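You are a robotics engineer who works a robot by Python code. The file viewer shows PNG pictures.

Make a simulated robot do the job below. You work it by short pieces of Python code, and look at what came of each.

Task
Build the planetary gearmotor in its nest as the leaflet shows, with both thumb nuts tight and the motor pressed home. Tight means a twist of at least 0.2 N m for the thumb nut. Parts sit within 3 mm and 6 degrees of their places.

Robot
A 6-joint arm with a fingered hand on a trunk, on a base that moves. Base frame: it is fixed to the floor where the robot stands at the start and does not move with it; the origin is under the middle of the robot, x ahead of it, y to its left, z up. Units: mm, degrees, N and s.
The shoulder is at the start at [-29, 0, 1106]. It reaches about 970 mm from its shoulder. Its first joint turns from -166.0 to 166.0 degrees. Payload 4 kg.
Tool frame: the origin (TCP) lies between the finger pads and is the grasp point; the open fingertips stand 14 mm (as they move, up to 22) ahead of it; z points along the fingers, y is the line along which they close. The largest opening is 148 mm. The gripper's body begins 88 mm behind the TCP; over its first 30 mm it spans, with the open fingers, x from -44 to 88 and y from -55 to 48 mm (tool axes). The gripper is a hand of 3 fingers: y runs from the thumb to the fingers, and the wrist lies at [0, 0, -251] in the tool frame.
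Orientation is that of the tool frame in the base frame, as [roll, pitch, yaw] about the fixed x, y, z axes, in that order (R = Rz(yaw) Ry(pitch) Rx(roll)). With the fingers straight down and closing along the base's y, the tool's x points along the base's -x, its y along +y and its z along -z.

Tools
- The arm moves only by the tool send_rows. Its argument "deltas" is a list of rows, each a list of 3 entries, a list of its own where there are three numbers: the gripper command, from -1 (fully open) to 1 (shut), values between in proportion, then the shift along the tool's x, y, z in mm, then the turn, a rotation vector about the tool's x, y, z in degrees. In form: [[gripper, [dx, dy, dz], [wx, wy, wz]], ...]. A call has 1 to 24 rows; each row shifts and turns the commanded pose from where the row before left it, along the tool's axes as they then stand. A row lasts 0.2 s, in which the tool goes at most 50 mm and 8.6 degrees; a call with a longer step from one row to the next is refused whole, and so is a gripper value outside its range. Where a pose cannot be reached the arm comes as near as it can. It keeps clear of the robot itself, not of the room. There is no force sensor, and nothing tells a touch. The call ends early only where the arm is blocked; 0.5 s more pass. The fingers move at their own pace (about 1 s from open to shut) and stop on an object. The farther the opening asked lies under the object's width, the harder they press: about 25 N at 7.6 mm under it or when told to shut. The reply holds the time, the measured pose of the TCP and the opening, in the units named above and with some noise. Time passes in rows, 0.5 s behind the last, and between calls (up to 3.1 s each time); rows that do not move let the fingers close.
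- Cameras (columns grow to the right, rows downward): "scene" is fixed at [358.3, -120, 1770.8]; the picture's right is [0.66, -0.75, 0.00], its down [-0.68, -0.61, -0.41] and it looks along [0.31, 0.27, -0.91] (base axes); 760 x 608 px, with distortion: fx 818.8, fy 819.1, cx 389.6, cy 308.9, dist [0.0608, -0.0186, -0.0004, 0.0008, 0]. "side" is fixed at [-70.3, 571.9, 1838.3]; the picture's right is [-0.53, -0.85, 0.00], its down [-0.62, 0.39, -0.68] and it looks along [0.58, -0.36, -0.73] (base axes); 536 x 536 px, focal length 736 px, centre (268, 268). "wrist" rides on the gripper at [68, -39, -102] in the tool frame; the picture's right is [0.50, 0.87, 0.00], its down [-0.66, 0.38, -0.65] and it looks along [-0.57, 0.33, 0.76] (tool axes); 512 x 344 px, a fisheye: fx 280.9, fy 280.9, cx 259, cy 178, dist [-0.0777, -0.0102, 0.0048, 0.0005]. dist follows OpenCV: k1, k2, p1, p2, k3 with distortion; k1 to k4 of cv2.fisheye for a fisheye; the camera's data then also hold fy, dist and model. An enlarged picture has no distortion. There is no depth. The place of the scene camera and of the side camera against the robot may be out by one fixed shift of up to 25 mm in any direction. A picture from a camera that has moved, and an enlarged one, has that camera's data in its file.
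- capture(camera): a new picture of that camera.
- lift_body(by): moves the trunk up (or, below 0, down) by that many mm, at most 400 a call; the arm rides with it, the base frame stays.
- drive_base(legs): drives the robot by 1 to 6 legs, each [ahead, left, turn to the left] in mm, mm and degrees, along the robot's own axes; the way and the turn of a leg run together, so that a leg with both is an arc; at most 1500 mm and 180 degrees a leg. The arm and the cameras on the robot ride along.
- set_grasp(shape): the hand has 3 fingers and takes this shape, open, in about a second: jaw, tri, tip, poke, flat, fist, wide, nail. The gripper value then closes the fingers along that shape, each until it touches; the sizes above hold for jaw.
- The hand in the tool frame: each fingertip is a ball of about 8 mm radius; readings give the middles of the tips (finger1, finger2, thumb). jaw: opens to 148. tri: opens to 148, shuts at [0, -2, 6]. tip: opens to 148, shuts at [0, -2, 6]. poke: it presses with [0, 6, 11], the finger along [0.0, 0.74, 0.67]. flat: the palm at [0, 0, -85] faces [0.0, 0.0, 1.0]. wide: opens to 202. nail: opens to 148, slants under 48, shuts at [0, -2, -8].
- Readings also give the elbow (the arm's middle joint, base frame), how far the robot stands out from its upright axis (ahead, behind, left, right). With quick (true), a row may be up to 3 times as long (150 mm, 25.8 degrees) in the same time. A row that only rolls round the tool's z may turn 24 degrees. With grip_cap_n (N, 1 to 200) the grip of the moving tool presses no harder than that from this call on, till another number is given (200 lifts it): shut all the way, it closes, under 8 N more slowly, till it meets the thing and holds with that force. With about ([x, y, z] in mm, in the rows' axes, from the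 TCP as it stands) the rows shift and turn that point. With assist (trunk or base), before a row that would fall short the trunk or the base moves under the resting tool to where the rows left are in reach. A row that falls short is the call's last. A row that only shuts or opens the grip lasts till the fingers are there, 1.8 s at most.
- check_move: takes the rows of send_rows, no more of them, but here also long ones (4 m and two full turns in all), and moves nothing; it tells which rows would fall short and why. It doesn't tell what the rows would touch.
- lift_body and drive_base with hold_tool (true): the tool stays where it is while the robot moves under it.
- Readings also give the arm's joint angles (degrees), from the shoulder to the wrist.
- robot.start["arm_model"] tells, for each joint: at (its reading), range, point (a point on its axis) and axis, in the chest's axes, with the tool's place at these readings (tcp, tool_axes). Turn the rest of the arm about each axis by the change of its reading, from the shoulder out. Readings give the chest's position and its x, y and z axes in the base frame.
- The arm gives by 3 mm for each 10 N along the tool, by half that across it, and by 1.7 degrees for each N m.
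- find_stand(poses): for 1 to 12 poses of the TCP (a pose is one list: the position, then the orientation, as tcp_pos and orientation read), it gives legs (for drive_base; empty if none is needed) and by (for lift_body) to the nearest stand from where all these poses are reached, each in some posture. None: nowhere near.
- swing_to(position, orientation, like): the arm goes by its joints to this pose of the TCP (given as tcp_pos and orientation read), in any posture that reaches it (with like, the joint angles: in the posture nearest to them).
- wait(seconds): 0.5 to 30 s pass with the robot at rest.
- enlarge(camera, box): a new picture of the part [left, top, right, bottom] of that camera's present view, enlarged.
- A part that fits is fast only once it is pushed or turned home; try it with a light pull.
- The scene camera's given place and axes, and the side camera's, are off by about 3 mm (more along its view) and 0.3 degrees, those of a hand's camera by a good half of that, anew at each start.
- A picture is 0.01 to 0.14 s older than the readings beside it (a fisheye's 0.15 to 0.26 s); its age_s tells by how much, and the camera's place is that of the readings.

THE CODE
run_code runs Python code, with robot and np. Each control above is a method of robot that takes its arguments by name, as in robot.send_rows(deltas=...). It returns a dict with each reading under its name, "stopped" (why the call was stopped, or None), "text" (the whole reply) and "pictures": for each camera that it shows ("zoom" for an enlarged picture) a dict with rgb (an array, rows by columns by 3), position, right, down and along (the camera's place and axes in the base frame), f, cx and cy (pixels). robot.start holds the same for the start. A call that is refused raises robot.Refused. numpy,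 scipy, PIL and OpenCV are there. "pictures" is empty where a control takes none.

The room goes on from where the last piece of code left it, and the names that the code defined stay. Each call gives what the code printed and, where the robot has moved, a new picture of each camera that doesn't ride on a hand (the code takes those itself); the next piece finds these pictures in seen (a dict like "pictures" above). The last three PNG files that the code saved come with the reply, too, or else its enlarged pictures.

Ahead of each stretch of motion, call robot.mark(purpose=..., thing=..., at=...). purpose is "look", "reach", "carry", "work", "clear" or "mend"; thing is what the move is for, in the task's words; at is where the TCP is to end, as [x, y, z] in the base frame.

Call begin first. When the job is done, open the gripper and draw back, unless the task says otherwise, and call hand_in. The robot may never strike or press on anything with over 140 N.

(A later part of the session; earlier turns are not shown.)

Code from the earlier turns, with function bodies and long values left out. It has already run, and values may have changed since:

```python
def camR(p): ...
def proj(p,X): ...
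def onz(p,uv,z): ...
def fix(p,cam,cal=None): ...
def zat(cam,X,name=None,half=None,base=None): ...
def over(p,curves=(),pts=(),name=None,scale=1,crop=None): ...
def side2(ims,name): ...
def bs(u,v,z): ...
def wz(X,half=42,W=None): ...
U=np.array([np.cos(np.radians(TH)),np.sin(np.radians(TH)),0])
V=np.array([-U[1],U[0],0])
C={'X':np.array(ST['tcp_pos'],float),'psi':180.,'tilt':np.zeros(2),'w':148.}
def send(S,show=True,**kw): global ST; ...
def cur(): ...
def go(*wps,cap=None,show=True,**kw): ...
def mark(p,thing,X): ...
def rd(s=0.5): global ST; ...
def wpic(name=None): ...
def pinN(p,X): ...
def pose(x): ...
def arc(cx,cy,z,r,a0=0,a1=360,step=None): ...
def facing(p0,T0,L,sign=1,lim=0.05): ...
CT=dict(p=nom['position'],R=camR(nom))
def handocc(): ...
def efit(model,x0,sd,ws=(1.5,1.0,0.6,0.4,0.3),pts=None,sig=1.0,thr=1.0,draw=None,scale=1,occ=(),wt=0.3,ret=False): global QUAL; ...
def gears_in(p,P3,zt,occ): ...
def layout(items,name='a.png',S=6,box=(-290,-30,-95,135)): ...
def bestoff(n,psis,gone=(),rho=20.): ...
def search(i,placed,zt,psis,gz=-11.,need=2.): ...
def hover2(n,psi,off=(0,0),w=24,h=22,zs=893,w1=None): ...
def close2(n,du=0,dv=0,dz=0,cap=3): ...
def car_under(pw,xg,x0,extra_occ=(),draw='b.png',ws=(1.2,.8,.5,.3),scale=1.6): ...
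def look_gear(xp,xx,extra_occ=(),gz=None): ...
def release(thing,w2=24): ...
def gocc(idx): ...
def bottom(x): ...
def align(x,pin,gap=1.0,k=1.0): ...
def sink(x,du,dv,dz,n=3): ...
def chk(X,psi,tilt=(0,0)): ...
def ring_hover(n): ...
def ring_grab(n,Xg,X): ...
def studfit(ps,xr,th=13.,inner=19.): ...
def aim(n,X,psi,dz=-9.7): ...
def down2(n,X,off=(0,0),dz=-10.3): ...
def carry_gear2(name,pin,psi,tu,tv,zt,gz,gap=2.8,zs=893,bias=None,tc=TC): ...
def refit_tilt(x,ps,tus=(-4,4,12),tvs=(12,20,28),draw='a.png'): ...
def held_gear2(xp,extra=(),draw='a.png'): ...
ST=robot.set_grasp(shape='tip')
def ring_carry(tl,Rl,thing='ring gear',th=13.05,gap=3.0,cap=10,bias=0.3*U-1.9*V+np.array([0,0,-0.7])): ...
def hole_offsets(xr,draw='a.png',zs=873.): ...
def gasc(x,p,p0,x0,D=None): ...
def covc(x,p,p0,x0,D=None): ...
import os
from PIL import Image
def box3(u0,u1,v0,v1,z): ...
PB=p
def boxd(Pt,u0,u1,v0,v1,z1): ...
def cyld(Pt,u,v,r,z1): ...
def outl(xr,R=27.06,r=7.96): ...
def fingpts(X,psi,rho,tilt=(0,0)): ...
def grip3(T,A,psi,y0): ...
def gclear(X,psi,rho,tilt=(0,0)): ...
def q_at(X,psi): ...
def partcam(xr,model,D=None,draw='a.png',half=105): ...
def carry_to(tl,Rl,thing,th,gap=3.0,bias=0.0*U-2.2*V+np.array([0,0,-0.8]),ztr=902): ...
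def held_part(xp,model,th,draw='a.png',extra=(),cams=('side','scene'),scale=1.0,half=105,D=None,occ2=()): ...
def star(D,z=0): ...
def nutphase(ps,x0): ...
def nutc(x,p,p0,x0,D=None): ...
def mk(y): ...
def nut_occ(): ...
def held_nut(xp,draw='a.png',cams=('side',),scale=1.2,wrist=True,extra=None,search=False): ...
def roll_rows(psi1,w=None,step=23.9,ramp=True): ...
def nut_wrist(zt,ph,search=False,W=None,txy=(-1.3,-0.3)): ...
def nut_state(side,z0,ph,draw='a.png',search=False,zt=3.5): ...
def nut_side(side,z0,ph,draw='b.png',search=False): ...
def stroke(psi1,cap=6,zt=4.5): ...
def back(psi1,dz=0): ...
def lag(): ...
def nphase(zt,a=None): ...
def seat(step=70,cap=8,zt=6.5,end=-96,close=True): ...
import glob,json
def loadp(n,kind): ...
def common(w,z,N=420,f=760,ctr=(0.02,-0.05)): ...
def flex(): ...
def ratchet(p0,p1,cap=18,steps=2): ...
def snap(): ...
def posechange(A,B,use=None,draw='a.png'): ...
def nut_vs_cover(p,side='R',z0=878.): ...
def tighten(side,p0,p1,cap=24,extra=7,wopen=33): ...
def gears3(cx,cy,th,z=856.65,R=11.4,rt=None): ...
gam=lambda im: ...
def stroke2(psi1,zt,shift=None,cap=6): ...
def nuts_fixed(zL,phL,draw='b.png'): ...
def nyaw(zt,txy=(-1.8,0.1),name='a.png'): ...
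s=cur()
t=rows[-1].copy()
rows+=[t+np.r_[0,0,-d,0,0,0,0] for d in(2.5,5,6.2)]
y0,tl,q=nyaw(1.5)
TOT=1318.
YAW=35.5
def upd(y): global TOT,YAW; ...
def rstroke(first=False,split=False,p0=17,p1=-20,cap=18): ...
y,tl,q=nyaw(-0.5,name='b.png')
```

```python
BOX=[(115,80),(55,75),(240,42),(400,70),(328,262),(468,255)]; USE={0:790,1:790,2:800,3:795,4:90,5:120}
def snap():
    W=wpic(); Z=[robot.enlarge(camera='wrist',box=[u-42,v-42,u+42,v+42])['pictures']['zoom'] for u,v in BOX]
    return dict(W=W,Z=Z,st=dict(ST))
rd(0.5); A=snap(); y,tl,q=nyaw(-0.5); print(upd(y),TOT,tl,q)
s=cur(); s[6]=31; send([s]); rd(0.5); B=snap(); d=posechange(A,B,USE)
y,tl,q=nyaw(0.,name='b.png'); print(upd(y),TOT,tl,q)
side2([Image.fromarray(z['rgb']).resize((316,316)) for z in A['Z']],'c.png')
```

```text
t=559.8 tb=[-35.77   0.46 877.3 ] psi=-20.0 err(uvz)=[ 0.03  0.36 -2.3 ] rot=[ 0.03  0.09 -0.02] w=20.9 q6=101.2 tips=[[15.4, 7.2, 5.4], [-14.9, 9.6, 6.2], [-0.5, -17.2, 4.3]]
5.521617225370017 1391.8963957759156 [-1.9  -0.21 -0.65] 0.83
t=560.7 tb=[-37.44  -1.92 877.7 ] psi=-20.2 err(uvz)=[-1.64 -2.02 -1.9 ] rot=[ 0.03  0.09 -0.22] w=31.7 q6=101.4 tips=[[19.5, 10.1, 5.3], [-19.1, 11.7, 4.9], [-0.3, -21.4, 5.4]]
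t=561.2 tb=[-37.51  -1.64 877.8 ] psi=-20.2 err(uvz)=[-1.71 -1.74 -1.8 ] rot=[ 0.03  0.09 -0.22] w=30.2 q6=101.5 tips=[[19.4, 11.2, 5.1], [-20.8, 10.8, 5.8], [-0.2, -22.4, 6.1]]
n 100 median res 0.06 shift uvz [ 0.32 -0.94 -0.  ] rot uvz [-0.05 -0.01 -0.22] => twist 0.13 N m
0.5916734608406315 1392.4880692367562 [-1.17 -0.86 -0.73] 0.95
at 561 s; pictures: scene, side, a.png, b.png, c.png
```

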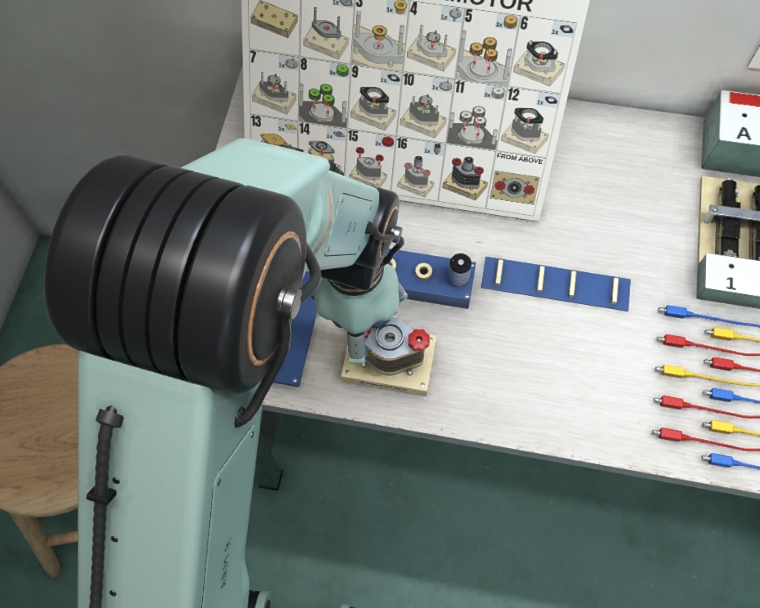

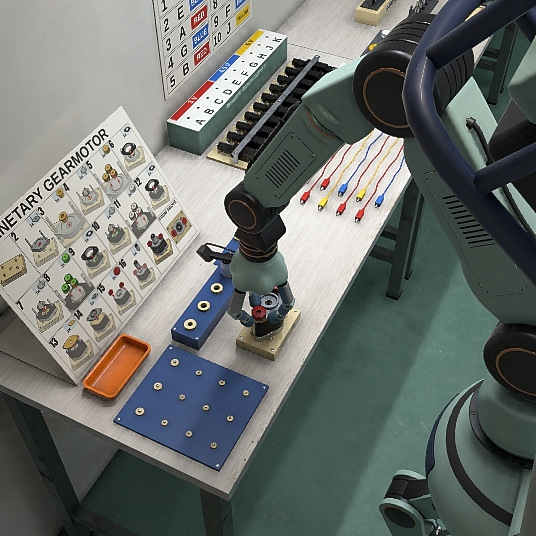

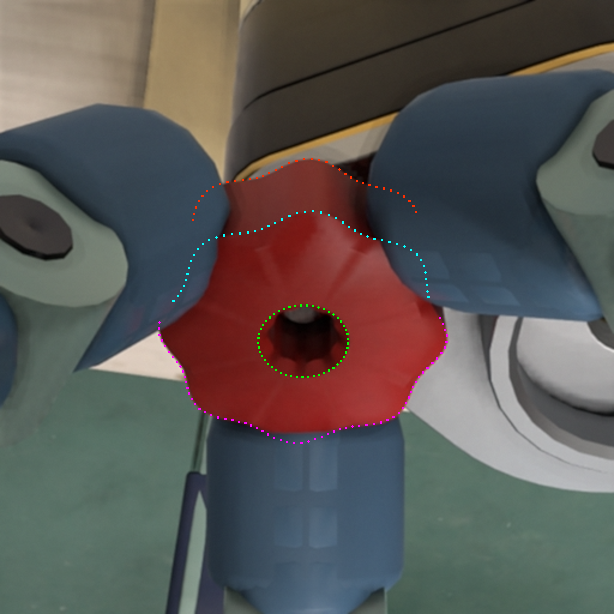

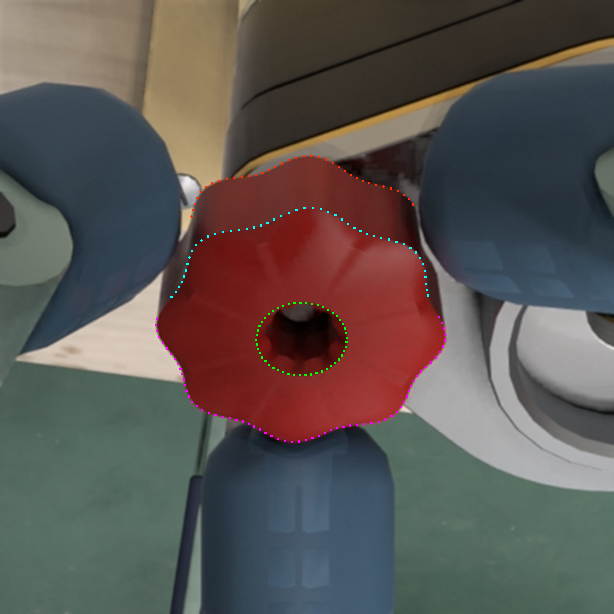

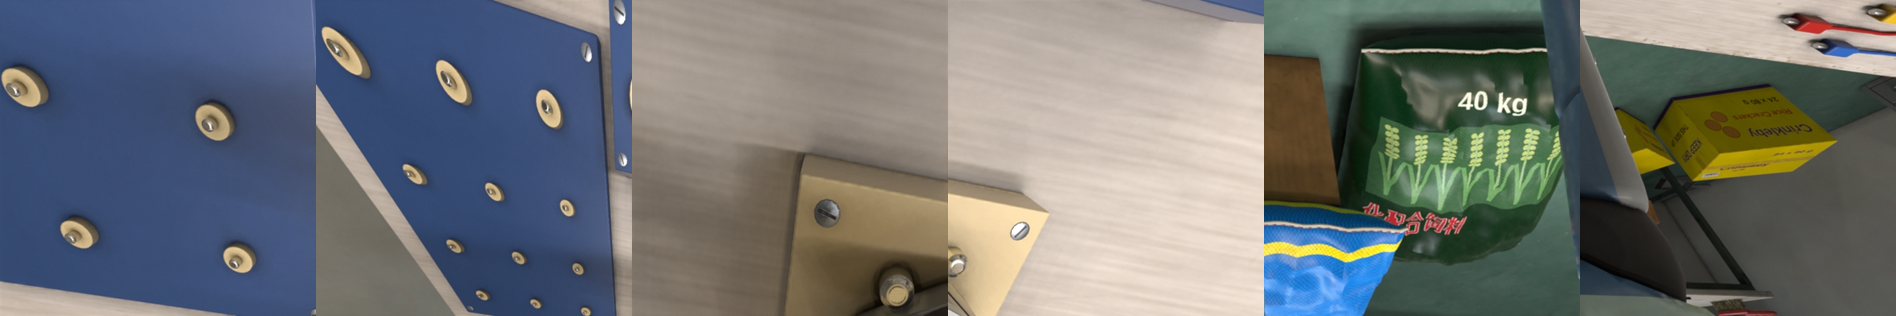

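```python
def rstroke(split=False,p0=18,p1=-21,cap=20,shift=None,opened=False):
    if not opened:
        s=cur(); s[6]=31; send([s],show=False)
    rows=roll_rows(p0,ramp=False)
    if shift is not None:
        s=cur(); s[:3]+=shift; rows=[s]+[r+np.r_[shift,0,0,0,0] for r in rows]
    send(rows,show=False)
    s=cur(); s[6]=0; send([s],grip_cap_n=cap,show=False); y,tl,q=nyaw(1.); d=upd(y); print('grip: +%.1f'%d,tl,q)
    if tl[2]>2.6: print('too shallow'); return None
    for p in ([(C['psi']+p1)/2,p1] if split else [p1]):
        rows=roll_rows(p,step=6.6,ramp=False); send(rows+[rows[-1]]*2,show=False); y,tl,q=nyaw(tl[2]); d=upd(y); print('  turned %.1f total %.0f'%(d,TOT),tl,q,'lag %.2f'%lag(),ST['fingertips'])
        if d<(5 if split else 18): return False
    return True
r=rstroke(shift=np.array([0,0,1.4]),opened=True)
for k in range(4):
    if not r: break
    r=rstroke(split=(TOT>1440))
```

```text
grip: +-0.5 [-0.63 -0.1   0.16] 0.95
  turned 25.6 total 1418 [-0.38 -0.37 -0.37] 0.89 lag 0.28 [[16.8, 8.8, 5.3], [-14.0, 10.4, 5.5], [-0.3, -16.4, 5.6]]
grip: +1.5 [-1.25 -0.05  0.37] 0.98
  turned 30.5 total 1450 [-1.42  0.46 -0.71] 0.89 lag 0.28 [[16.0, 10.2, 4.9], [-15.4, 8.8, 4.9], [0.2, -17.1, 5.0]]
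grip: +-1.3 [-1.56 -0.04  0.44] 0.91
  turned 0.8 total 1449 [-0.09  0.03  0.42] 0.86 lag -0.12 [[17.9, 6.1, 4.6], [-11.7, 12.2, 5.2], [0.1, -17.1, 4.7]]
at 577 s; pictures: scene, side, a.png
```

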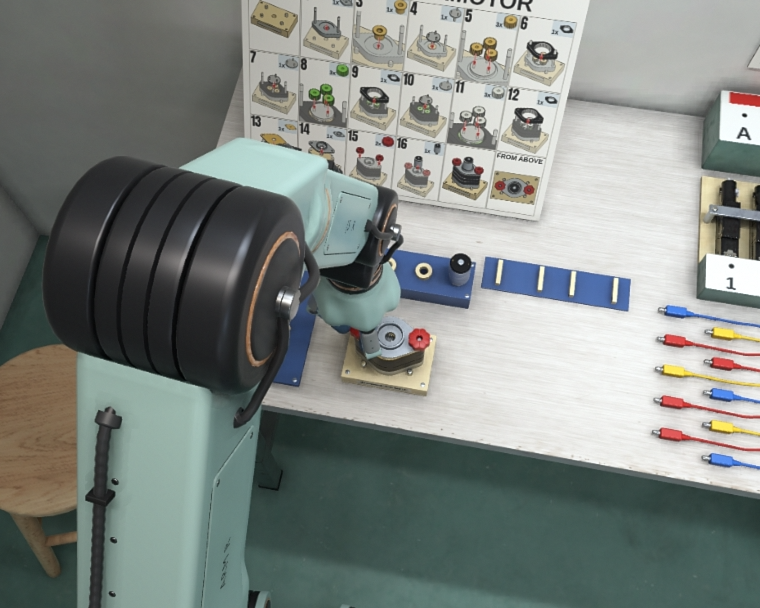

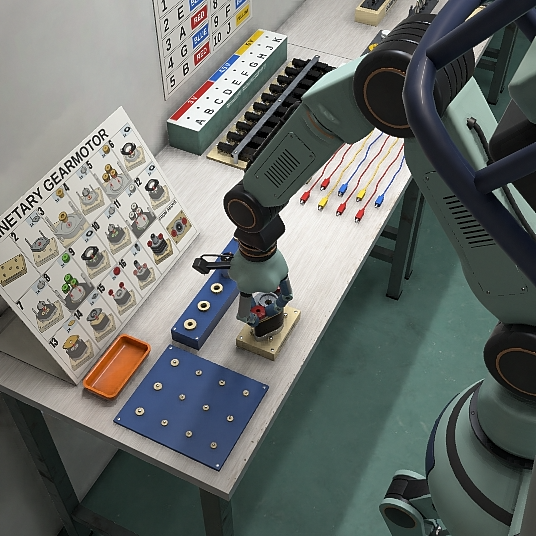

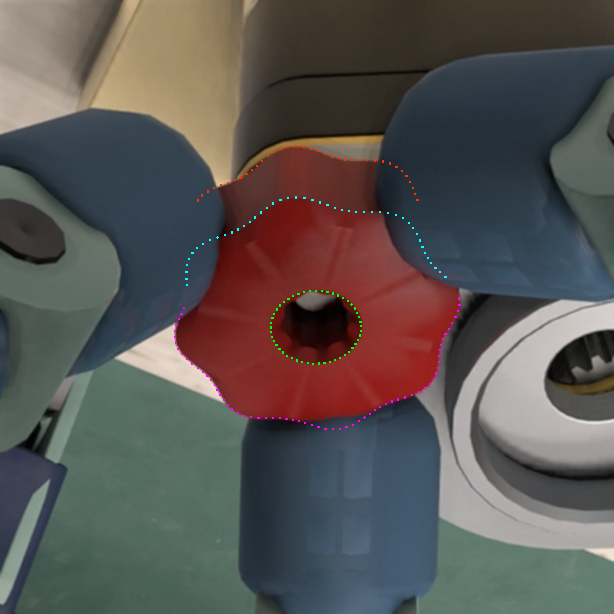

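```python
Wl=A['W']; P0=fix(wpic(),'wrist'); pts=[onz(A['Z'][k],np.array([256.,256.]),USE[k]) for k in range(6)]
BOX=[tuple(int(v) for v in np.clip(proj(P0,X),[42,42],[470,302])) for X in pts]; print(BOX)
rd(1.5); A=snap(); y,tl,q=nyaw(0.4); print(upd(y),TOT,tl,q)
A2=snap()
s=cur(); s[6]=32; send([s]); rd(0.5); B=snap(); d=posechange(A,B,USE); d=posechange(A2,B,USE)
y,tl,q=nyaw(0.,name='b.png'); print(upd(y),TOT,tl,q)
side2([Image.fromarray(z['rgb']).resize((316,316)) for z in A['Z']],'c.png')
```

```text
[(117, 42), (118, 42), (265, 42), (410, 101), (257, 275), (410, 302)]
t=578.3 tb=[-37.3    1.97 879.4 ] psi=-1.3 err(uvz)=[-1.5   1.87 -1.6 ] rot=[-0.1   0.1   0.18] w=22.7 q6=83.0 tips=[[17.4, 8.1, 4.8], [-13.8, 9.9, 4.7], [0.1, -17.1, 4.7]]
6.096564113023518 1455.2108858369481 [-0.95  0.1   0.48] 0.85
t=579.4 tb=[-37.72   0.12 879.4 ] psi=-1.7 err(uvz)=[-1.92  0.02 -1.6 ] rot=[ 0.1  -0.   -0.22] w=30.3 q6=83.5 tips=[[20.2, 9.8, 4.7], [-18.3, 11.4, 6.5], [0.1, -21.9, 4.2]]
t=579.9 tb=[-37.72   0.12 879.4 ] psi=-1.7 err(uvz)=[-1.92  0.02 -1.6 ] rot=[-0.   -0.   -0.22] w=29.7 q6=83.5 tips=[[20.2, 9.8, 4.7], [-18.3, 11.4, 6.5], [-0.2, -21.3, 5.2]]
n 71 median res 0.08 shift uvz [-0.71  0.03  0.61] rot uvz [ 0.03  0.   -0.38] => twist 0.22 N m
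n 70 median res 0.08 shift uvz [-0.71  0.03  0.61] rot uvz [ 0.03 -0.   -0.38] => twist 0.22 N m
-0.6930019621588244 1454.5178838747893 [-1.84  0.42  1.54] 0.94
at 580 s; pictures: scene, side, a.png, b.png, c.png
```

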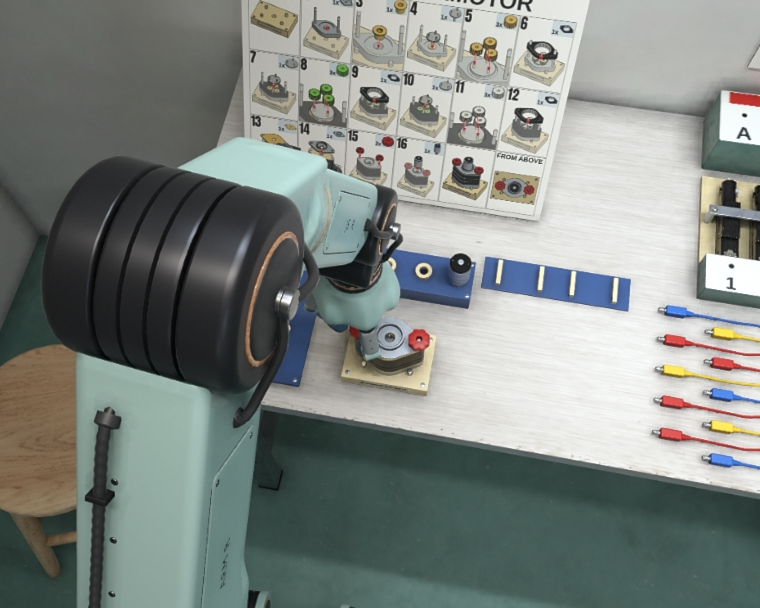

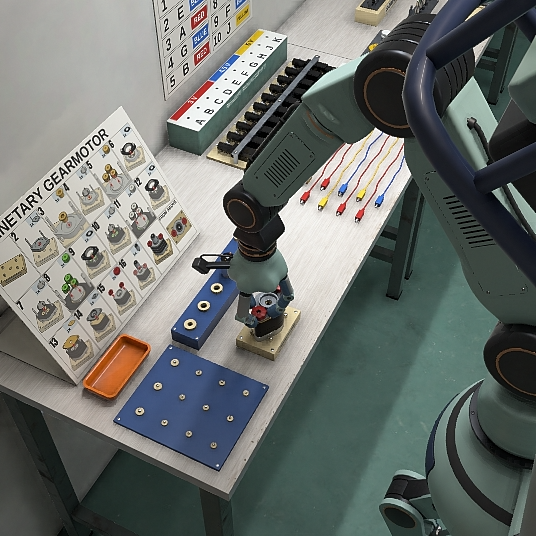

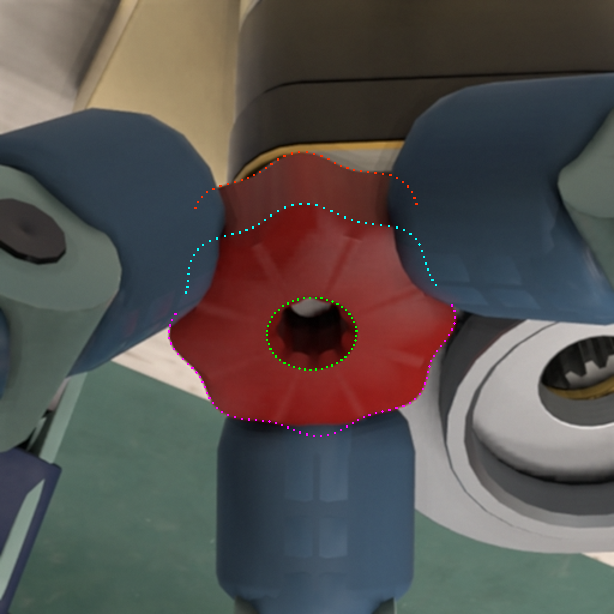

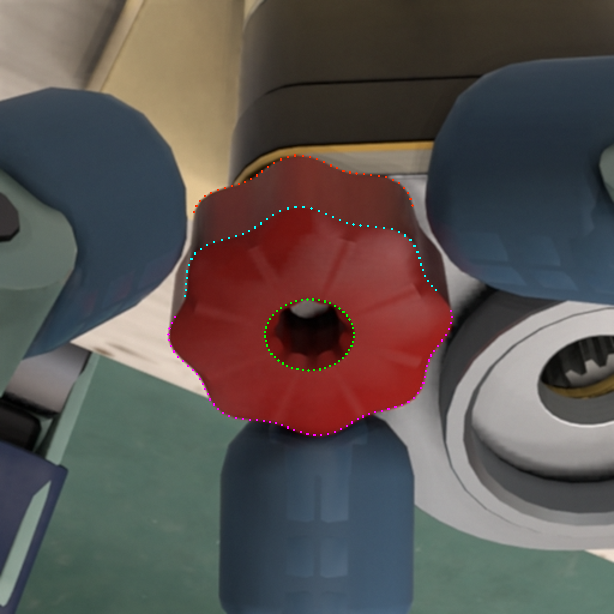

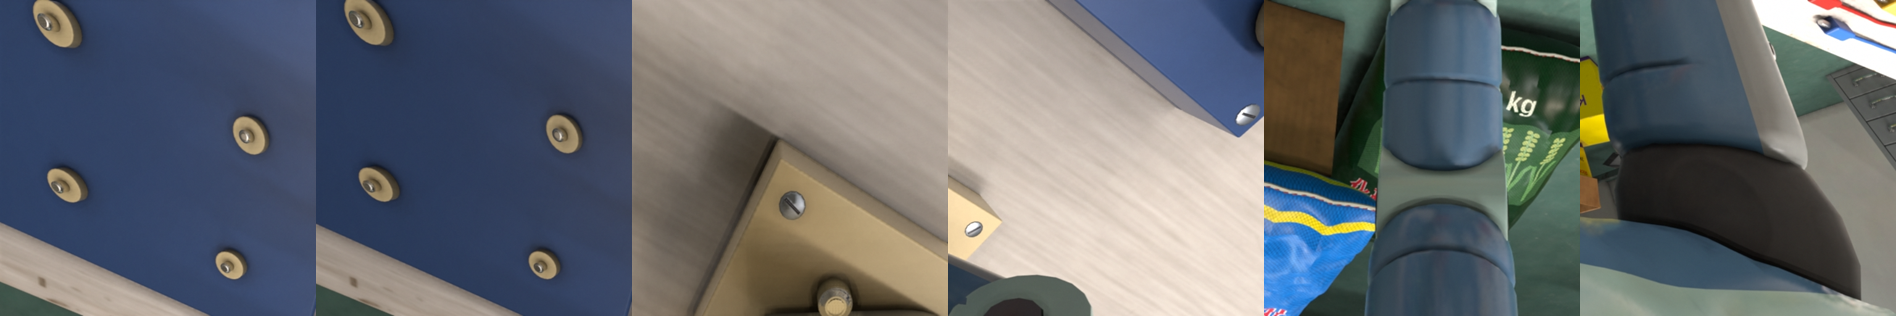

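```python
send(roll_rows(18,w=32,ramp=False),show=False)
s=cur(); s[6]=0; send([s],grip_cap_n=22,show=False); y,tl,q=nyaw(1.); print('grip',upd(y),tl,q); T0=TOT
if tl[2]<2.0:
    for it in range(3):
        p=max(-19,18-22-(TOT-T0))
        if C['psi']-p<3: break
        rows=roll_rows(p,step=6.,ramp=False); send(rows+[rows[-1]]*5,show=False); y,tl,q=nyaw(tl[2]); print('psi %.0f'%p,upd(y),TOT,tl,q,'lag %.2f'%lag(),ST['fingertips'])
    P0=fix(wpic(),'wrist'); BOX=[tuple(int(v) for v in np.clip(proj(P0,X),[42,42],[470,302])) for X in pts]
    A=snap(); y,tl,q=nyaw(tl[2]); print(upd(y),TOT,tl,q); A2=snap()
    s=cur(); s[6]=32; send([s]); rd(0.5); B=snap(); d=posechange(A,B,USE); d=posechange(A2,B,USE)
    y,tl,q=nyaw(0.5,name='b.png'); print(upd(y),TOT,tl,q)
```

```text
grip 0.4166911524108272 [-1.16  0.56  1.47] 0.94
psi -4 4.3200718439652235 1459.2546468711653 [-1.03  0.45  1.04] 0.86 lag 0.18 [[16.7, 7.9, 6.0], [-14.1, 9.7, 4.4], [0.2, -16.9, 4.8]]
psi -8 11.95482796554004 1471.2094748367053 [-2.09  0.05  1.28] 0.87 lag 0.20 [[14.1, 12.2, 5.3], [-15.7, 6.4, 6.2], [0.2, -16.9, 4.8]]
psi -19 6.122204345755797 1477.3316791824611 [-1.56 -0.16  1.47] 0.88 lag 0.18 [[14.3, 9.5, 5.8], [-14.7, 9.0, 6.1], [0.2, -16.9, 4.8]]
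-0.08049547808178303 1477.2511837043794 [-1.52 -0.19  1.42] 0.89
t=588.8 tb=[-36.64   0.75 879.1 ] psi=-19.3 err(uvz)=[-0.84  0.65 -1.9 ] rot=[-0.06  0.13 -0.32] w=33.1 q6=100.6 tips=[[19.4, 12.2, 6.5], [-21.4, 11.1, 6.8], [-0.3, -23.9, 5.6]]
t=589.3 tb=[-36.69   0.67 879.1 ] psi=-19.3 err(uvz)=[-0.89  0.57 -1.9 ] rot=[-0.06  0.13 -0.32] w=33.1 q6=100.6 tips=[[19.4, 12.2, 6.5], [-21.4, 11.1, 6.8], [-0.3, -23.9, 5.6]]
n 88 median res 0.06 shift uvz [-0.   -0.23 -0.06] rot uvz [-0.    0.   -0.49] => twist 0.29 N m
n 88 median res 0.06 shift uvz [-0.   -0.23 -0.06] rot uvz [-0.    0.   -0.49] => twist 0.29 N m
-0.5442472028595873 1476.7069365015197 [-1.31 -0.56  1.78] 0.93
at 589 s; pictures: scene, side, a.png, b.png
```

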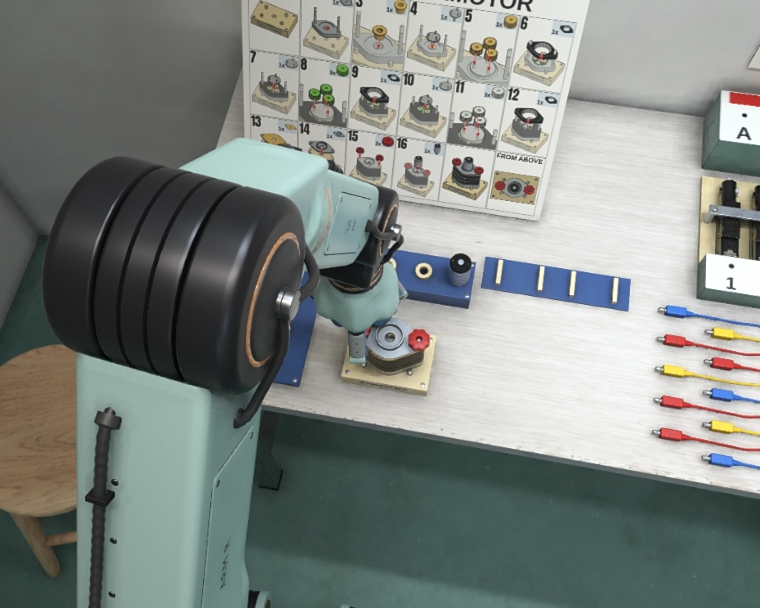

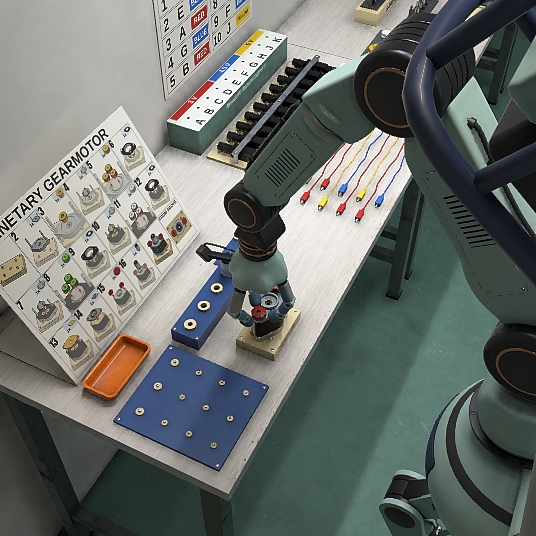

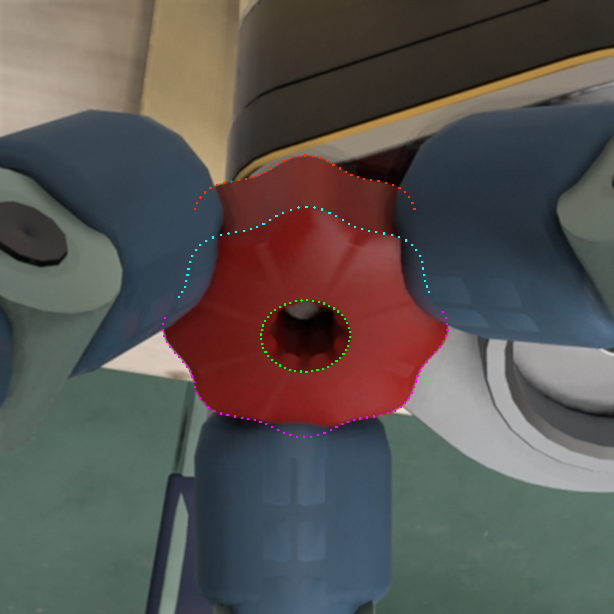

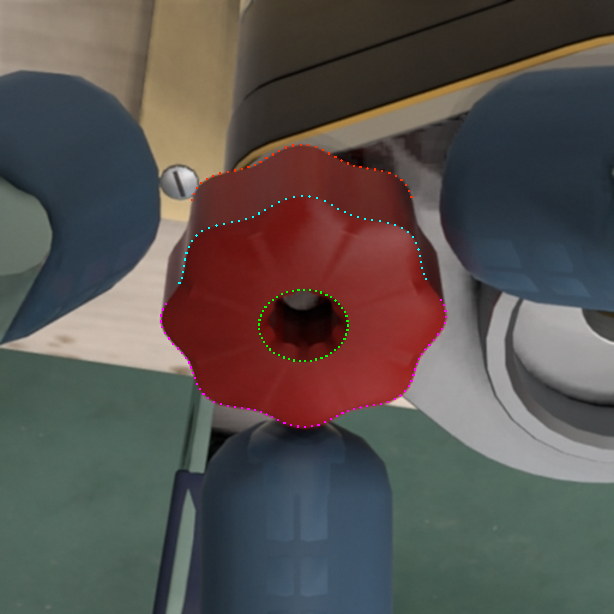

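```python
rows=roll_rows(17,w=32,ramp=False); rows[-1][2]-=0.5; send(rows,show=False)
s=cur(); s[6]=0; send([s],grip_cap_n=22,show=False); y,tl,q=nyaw(1.); print('grip',upd(y),tl,q); T0=TOT
if tl[2]<2.0:
    for it in range(3):
        p=max(-17,17-22-(TOT-T0))
        if C['psi']-p<3: break
        rows=roll_rows(p,step=6.,ramp=False); send(rows+[rows[-1]]*6,show=False); y,tl,q=nyaw(tl[2]); print('psi %.0f'%p,upd(y),TOT,tl,q,'lag %.2f'%lag(),ST['fingertips'])
        if TOT>1490: break
    P0=fix(wpic(),'wrist'); BOX=[tuple(int(v) for v in np.clip(proj(P0,X),[42,42],[470,302])) for X in pts]
    A=snap(); y,tl,q=nyaw(tl[2]); print(upd(y),TOT,tl,q); A2=snap()
    s=cur(); s[6]=32; send([s]); rd(0.5); B=snap(); d=posechange(A,B,USE); d=posechange(A2,B,USE)
    y,tl,q=nyaw(0.5,name='b.png'); print(upd(y),TOT,tl,q)
```

```text
grip -0.33477033451988625 [-1.3  -0.42  1.81] 0.9
psi -5 1.2958818223702036 1477.66804798937 [-1.31 -0.35  0.78] 0.85 lag 0.28 [[17.5, 4.7, 4.5], [-13.8, 10.3, 5.6], [0.3, -17.9, 5.1]]
0.10988419414269046 1477.7779321835128 [-1.25 -0.39  0.67] 0.85
t=594.7 tb=[-37.17   0.26 878.6 ] psi=-5.2 err(uvz)=[-1.37  0.16 -1.9 ] rot=[-0.09  0.11 -0.22] w=31.9 q6=86.6 tips=[[20.8, 11.5, 6.1], [-19.4, 12.0, 5.3], [-0.7, -23.4, 5.2]]
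t=595.2 tb=[-37.17   0.26 878.7 ] psi=-5.2 err(uvz)=[-1.37  0.16 -1.8 ] rot=[-0.09  0.11 -0.22] w=31.6 q6=86.6 tips=[[20.8, 11.5, 6.1], [-20.0, 11.6, 6.1], [0.3, -24.1, 6.6]]
n 73 median res 0.09 shift uvz [-0.14 -0.15  0.08] rot uvz [-0.04  0.   -0.49] => twist 0.29 N m
n 73 median res 0.09 shift uvz [-0.14 -0.15  0.08] rot uvz [-0.04  0.   -0.49] => twist 0.29 N m
-1.0517787031167707 1476.726153480396 [-1.24 -0.18  0.84] 0.94
at 595 s; pictures: scene, side, a.png, b.png
```

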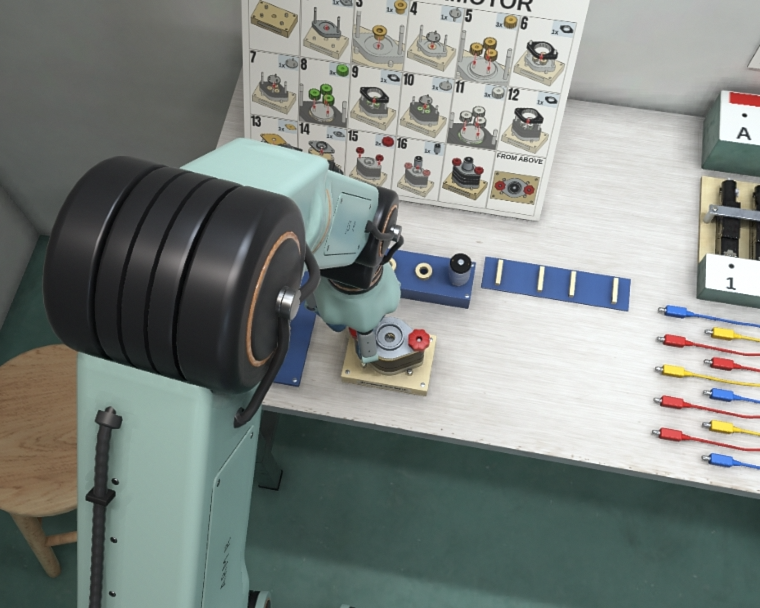

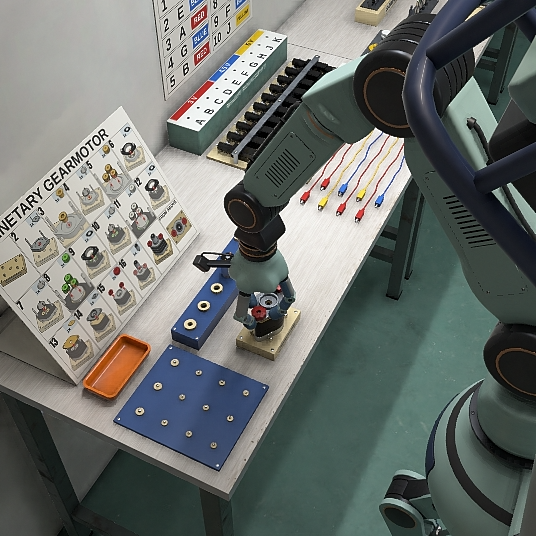

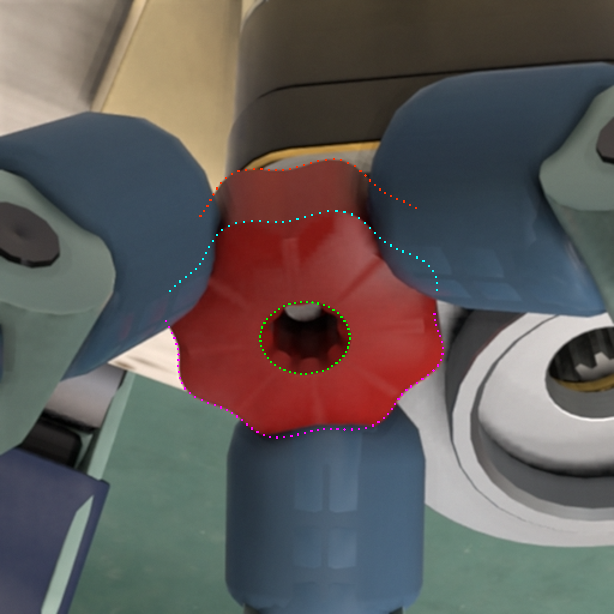

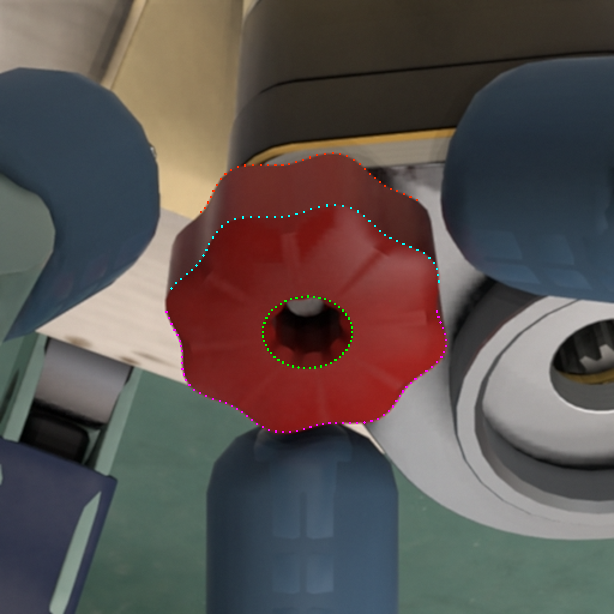

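```python
MD=dict(r=13.75,h=39.5)
def motc(x,p,p0,x0,D=None,term=True):
    D=D or MD; T=pose(x); T0=pose(x0); A=arc(0,0,0,13.7); k=D['r']/13.7
    cs=[T(A[i]*(D['r']-0.1)/13.7-[0,0,0.3]) for i in facing(p0,T0,A,-1,0.1)]+[T(A[i]*k-[0,0,D['h']]) for i in facing(p0,T0,A,1,0.25)]+[T(A[i]*k-[0,0,D.get('cap',6.)]) for i in facing(p0,T0,A,1,0.35)]
    c=T0(np.array([0,0,-20.])); ax=T0(np.array([0,0,1.]))-T0(np.zeros(3)); d=c-p0['position']; d-=ax*(d@ax); L=np.linalg.norm(d); d/=L; n=np.cross(ax,d); Rm=(T0(np.eye(3))-T0(np.zeros(3))).T
    for s in(1,-1):
        o=Rm.T@(s*n*np.sqrt(max(0,1-(D['r']/L)**2))-d*D['r']/L)*D['r']; cs.append(T(np.array([o+[0,0,-z] for z in np.linspace(2,D['h']-2,36)])))
    cs.append(T(arc(0,0,D.get('hubz',2.),3.3)*[D.get('hub',3.3)/3.3,D.get('hub',3.3)/3.3,1]))
    return cs
pm=[fix(zat('scene',bs(70,120,838),half=30),'scene'),fix(zat('side',bs(70,120,838),half=22),'side')]
pm0=[PB,fix(loadp(1699,'zoom'),'side')]
side2([over(p,motc(np.r_[70.2,120.4,856,0,0,0],p,p,np.r_[70.2,120.4,856,0,0,0]),scale=1.4) for p in pm],'a.png')
pa=fix(zat('scene',bs(0.5,0.8,860),half=11),'scene'); gam(over(pa,[],scale=1.5)).save('b.png')
```

```text
at 595 s; pictures: a.png, b.png
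```

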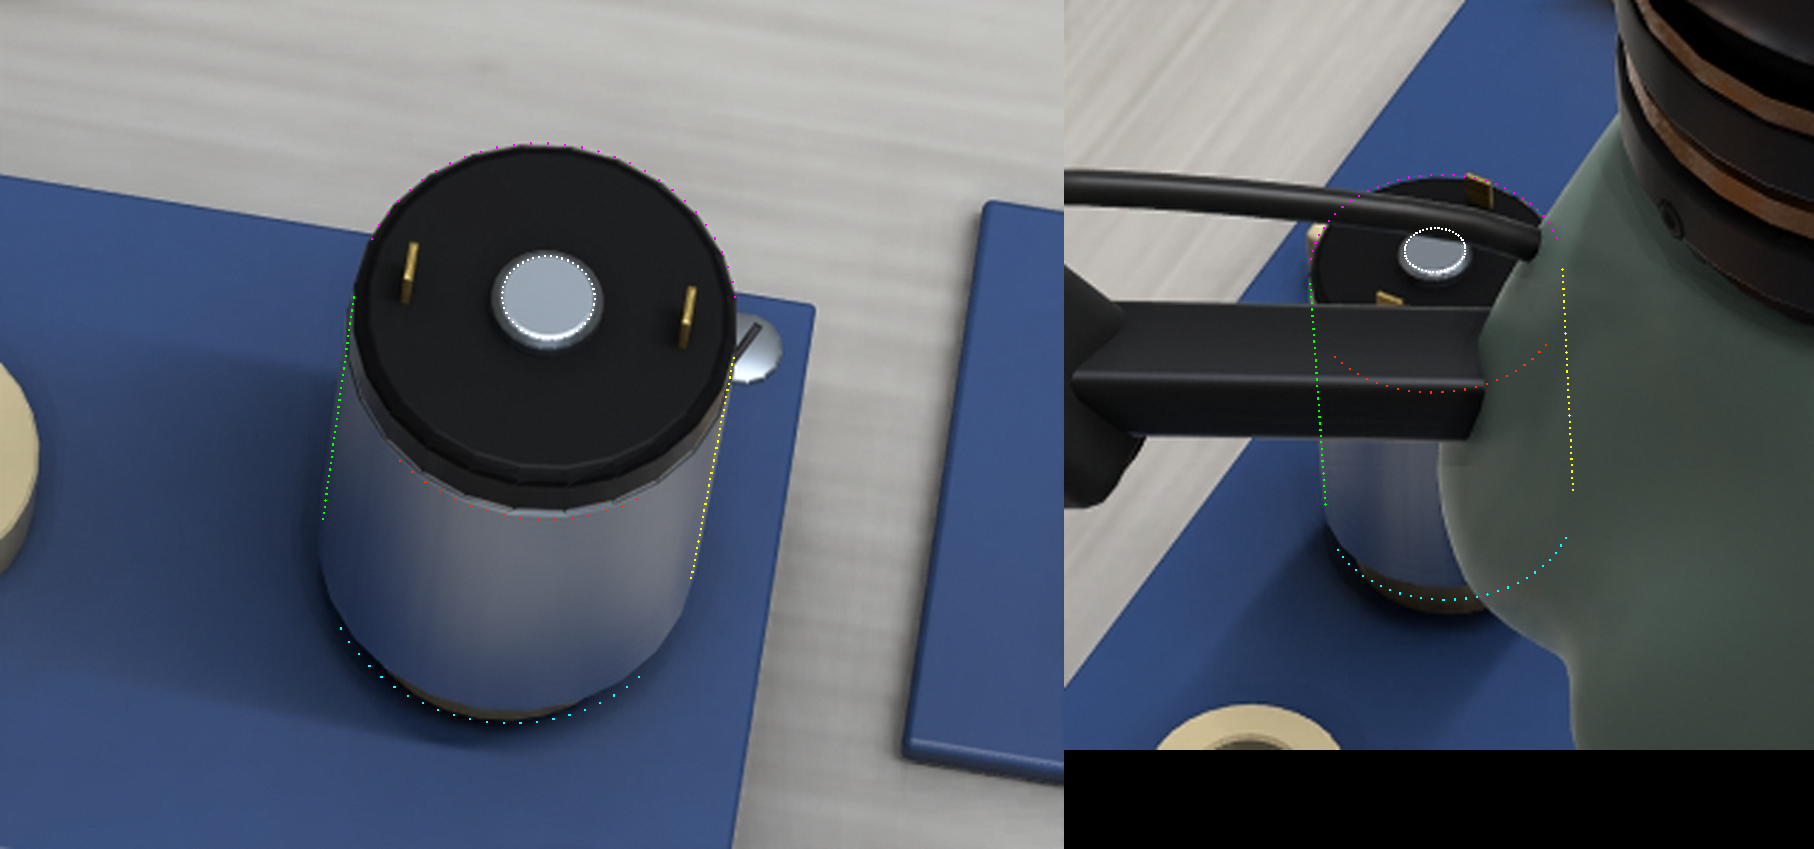

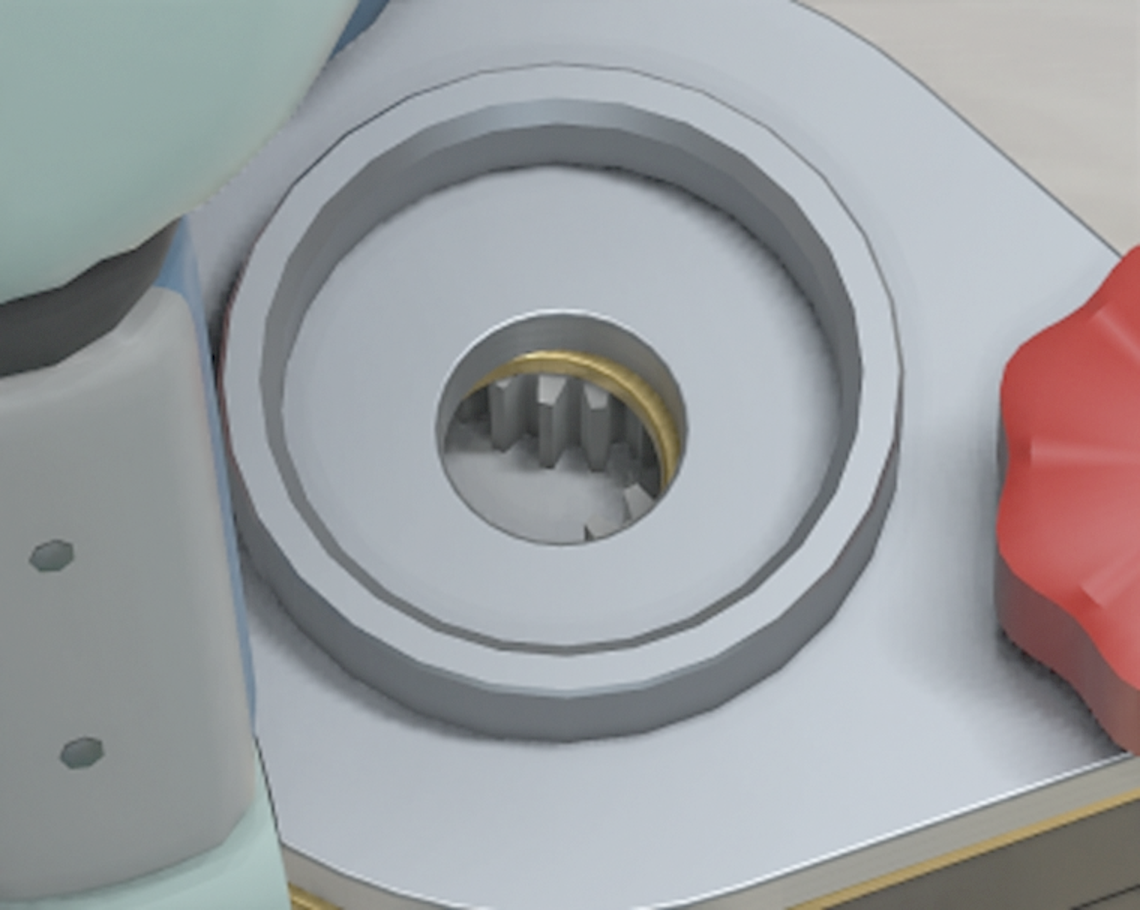

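```python
c=[]
for n in range(1500,1620):
    if os.path.exists(f'pics/{n}_zoom.json'):
        d=json.load(open(f'pics/{n}_zoom.json'))
        if round(d['position'][0])==-70:
            p=fix(loadp(n,'zoom'),'side'); uv=pinN(p,bs(70,120,838)[None])[0]
            if (uv>70).all() and (uv<466).all(): c.append((n,round(d['f']),np.round(uv)))
print(c)
pS2=fix(loadp(c[-1][0],'zoom'),'side'); x0=np.r_[70.2,120.4,855.8,0,0,0]
mk=lambda y: dict(r=y[0],h=y[1],cap=y[2],hub=y[3],hubz=y[4])
y=efit(lambda y:[(p,motc(np.r_[y[:3],0,0,0],p,p,x0,mk(y[3:]))) for p in (pm[0],pS2)],np.r_[x0[:3],13.9,37.5,5.3,3.3,2.],[1,1,1,.5,2,1,.3,1],ws=(1.2,.8,.5,.3),draw='a.png',scale=1.4); print(y,QUAL)
MD=mk(y[3:]); XM=np.r_[y[:3],0,0,0]
```

```text
[(1547, 4485, array([227., 366.])), (1554, 4485, array([227., 366.])), (1560, 4485, array([227., 366.]))]
[ 70.11 120.44 855.08  14.03  35.99   3.12   3.99   2.46] [(190, 0.92), (205, 0.75)]
at 595 s; pictures: a.png
```

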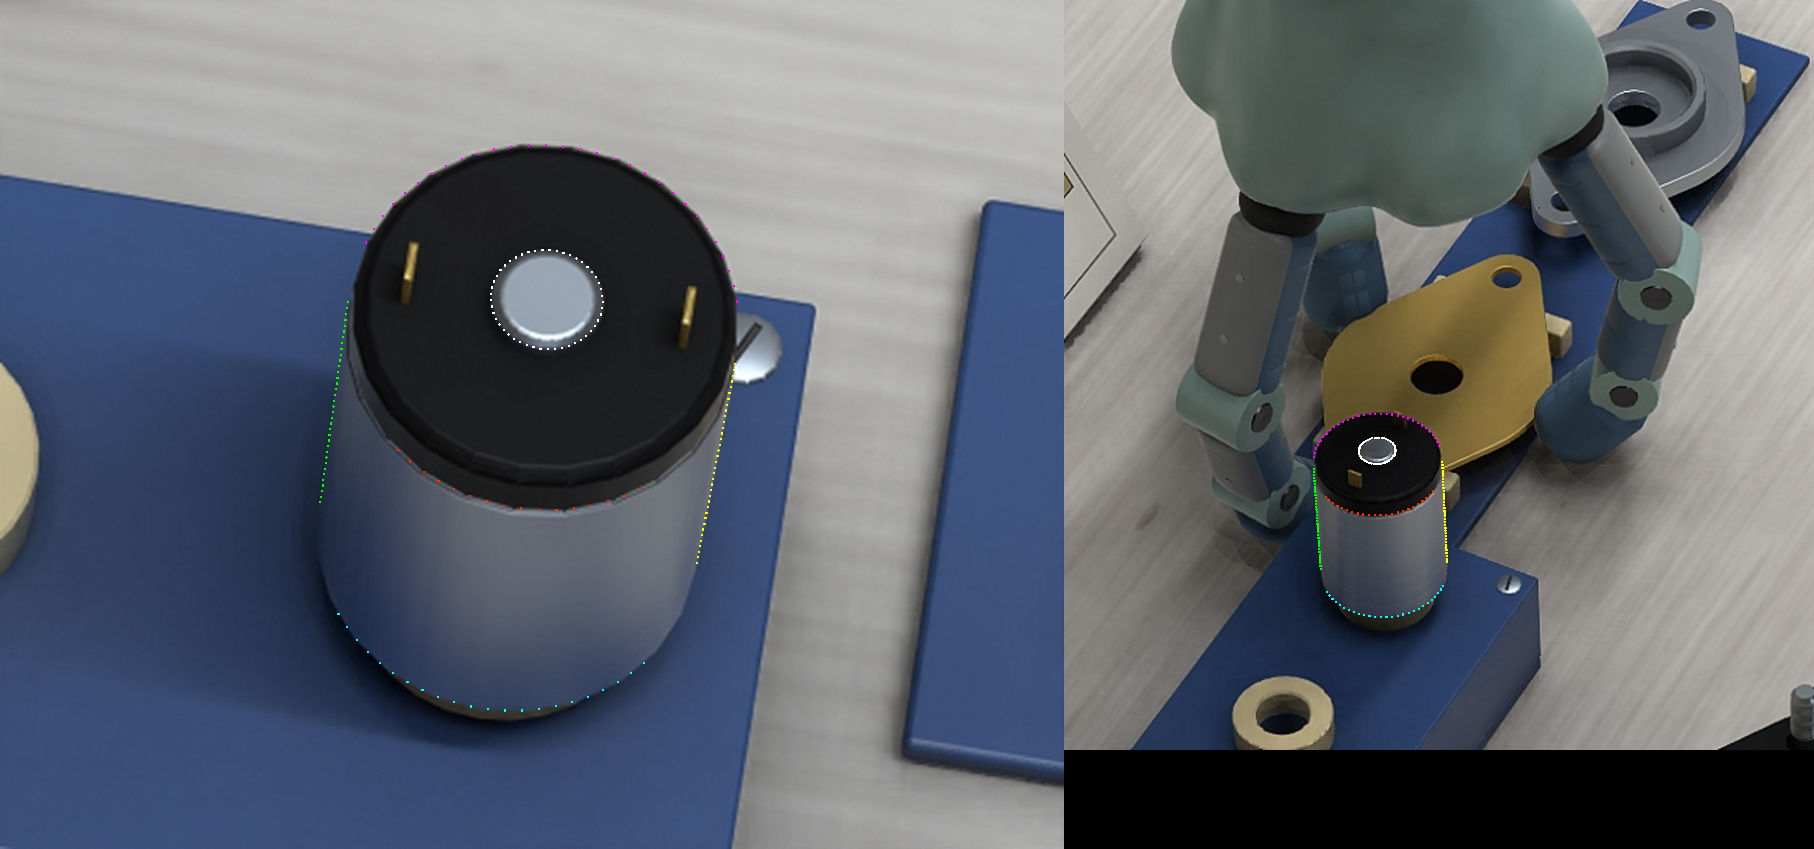

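```python
XMg=bs(XM[0],XM[1],848.5)
mark('clear','thumb nut',np.r_[C['X'][:2],903])
go({'dz':12,'v':8},show=False)
mark('reach','motor',XMg)
Xh=XMg+1.2*U+0.2*V
go({'z':906,'v':14,'r':9},{'X':np.r_[Xh[:2],903],'psi':-30,'w':38,'v':40,'r':20},{'X':Xh+[0,0,26],'v':14},show=False); rd(0.5)
def mot_wrist(xp,draw='a.png',half=80,sd=(3,3,3,.01,2,2)):
    W=wpic(); P0=fix(W,'wrist'); x0=np.array(xp,float); pw=fix(wz(pose(x0)([0,0,-18.]),half,W),'wrist')
    x=efit(lambda x:[(pw,motc(x,pw,pw,x0))],x0,sd,ws=(4,3,2,1.4,1,.6,.4,.3),occ=handocc(),draw=draw,scale=1.4)
    R=camR(P0).T@CT['R']; X=P0['position']-R@CT['p']; T=pose(x); Rr=(T(np.eye(3))-T(np.zeros(3))).T
    tl=R.T@(bs(*x[:3])-X); print('wrist-only',x,QUAL,'top in tool',tl,'axis in tool',R.T@Rr[:,2]); return tl,R.T@Rr
tl,Rl=mot_wrist(XM,sd=(3,3,3,.01,.3,.3))
p=fix(zat('side',bs(0,0,865),half=34),'side'); over(p,[],scale=1.6,name='b.png')
```

```text
t=598.6 tb=[ 71.25 118.36 875.8 ] psi=-30.2 err(uvz)=[-0.06 -2.28  1.3 ] rot=[-0.17  0.1  -0.22] w=37.7 q6=101.7 tips=[[23.1, 12.3, 6.3], [-22.8, 13.7, 5.4], [0.1, -26.5, 6.2]]
wrist-only [ 66.11 120.29 855.85  -0.     0.07  -0.13] [(160, 0.73)] top in tool [-1.51 -2.93 19.08] axis in tool [-0. -0. -1.]
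at 599 s; pictures: scene, side, a.png, b.png
```

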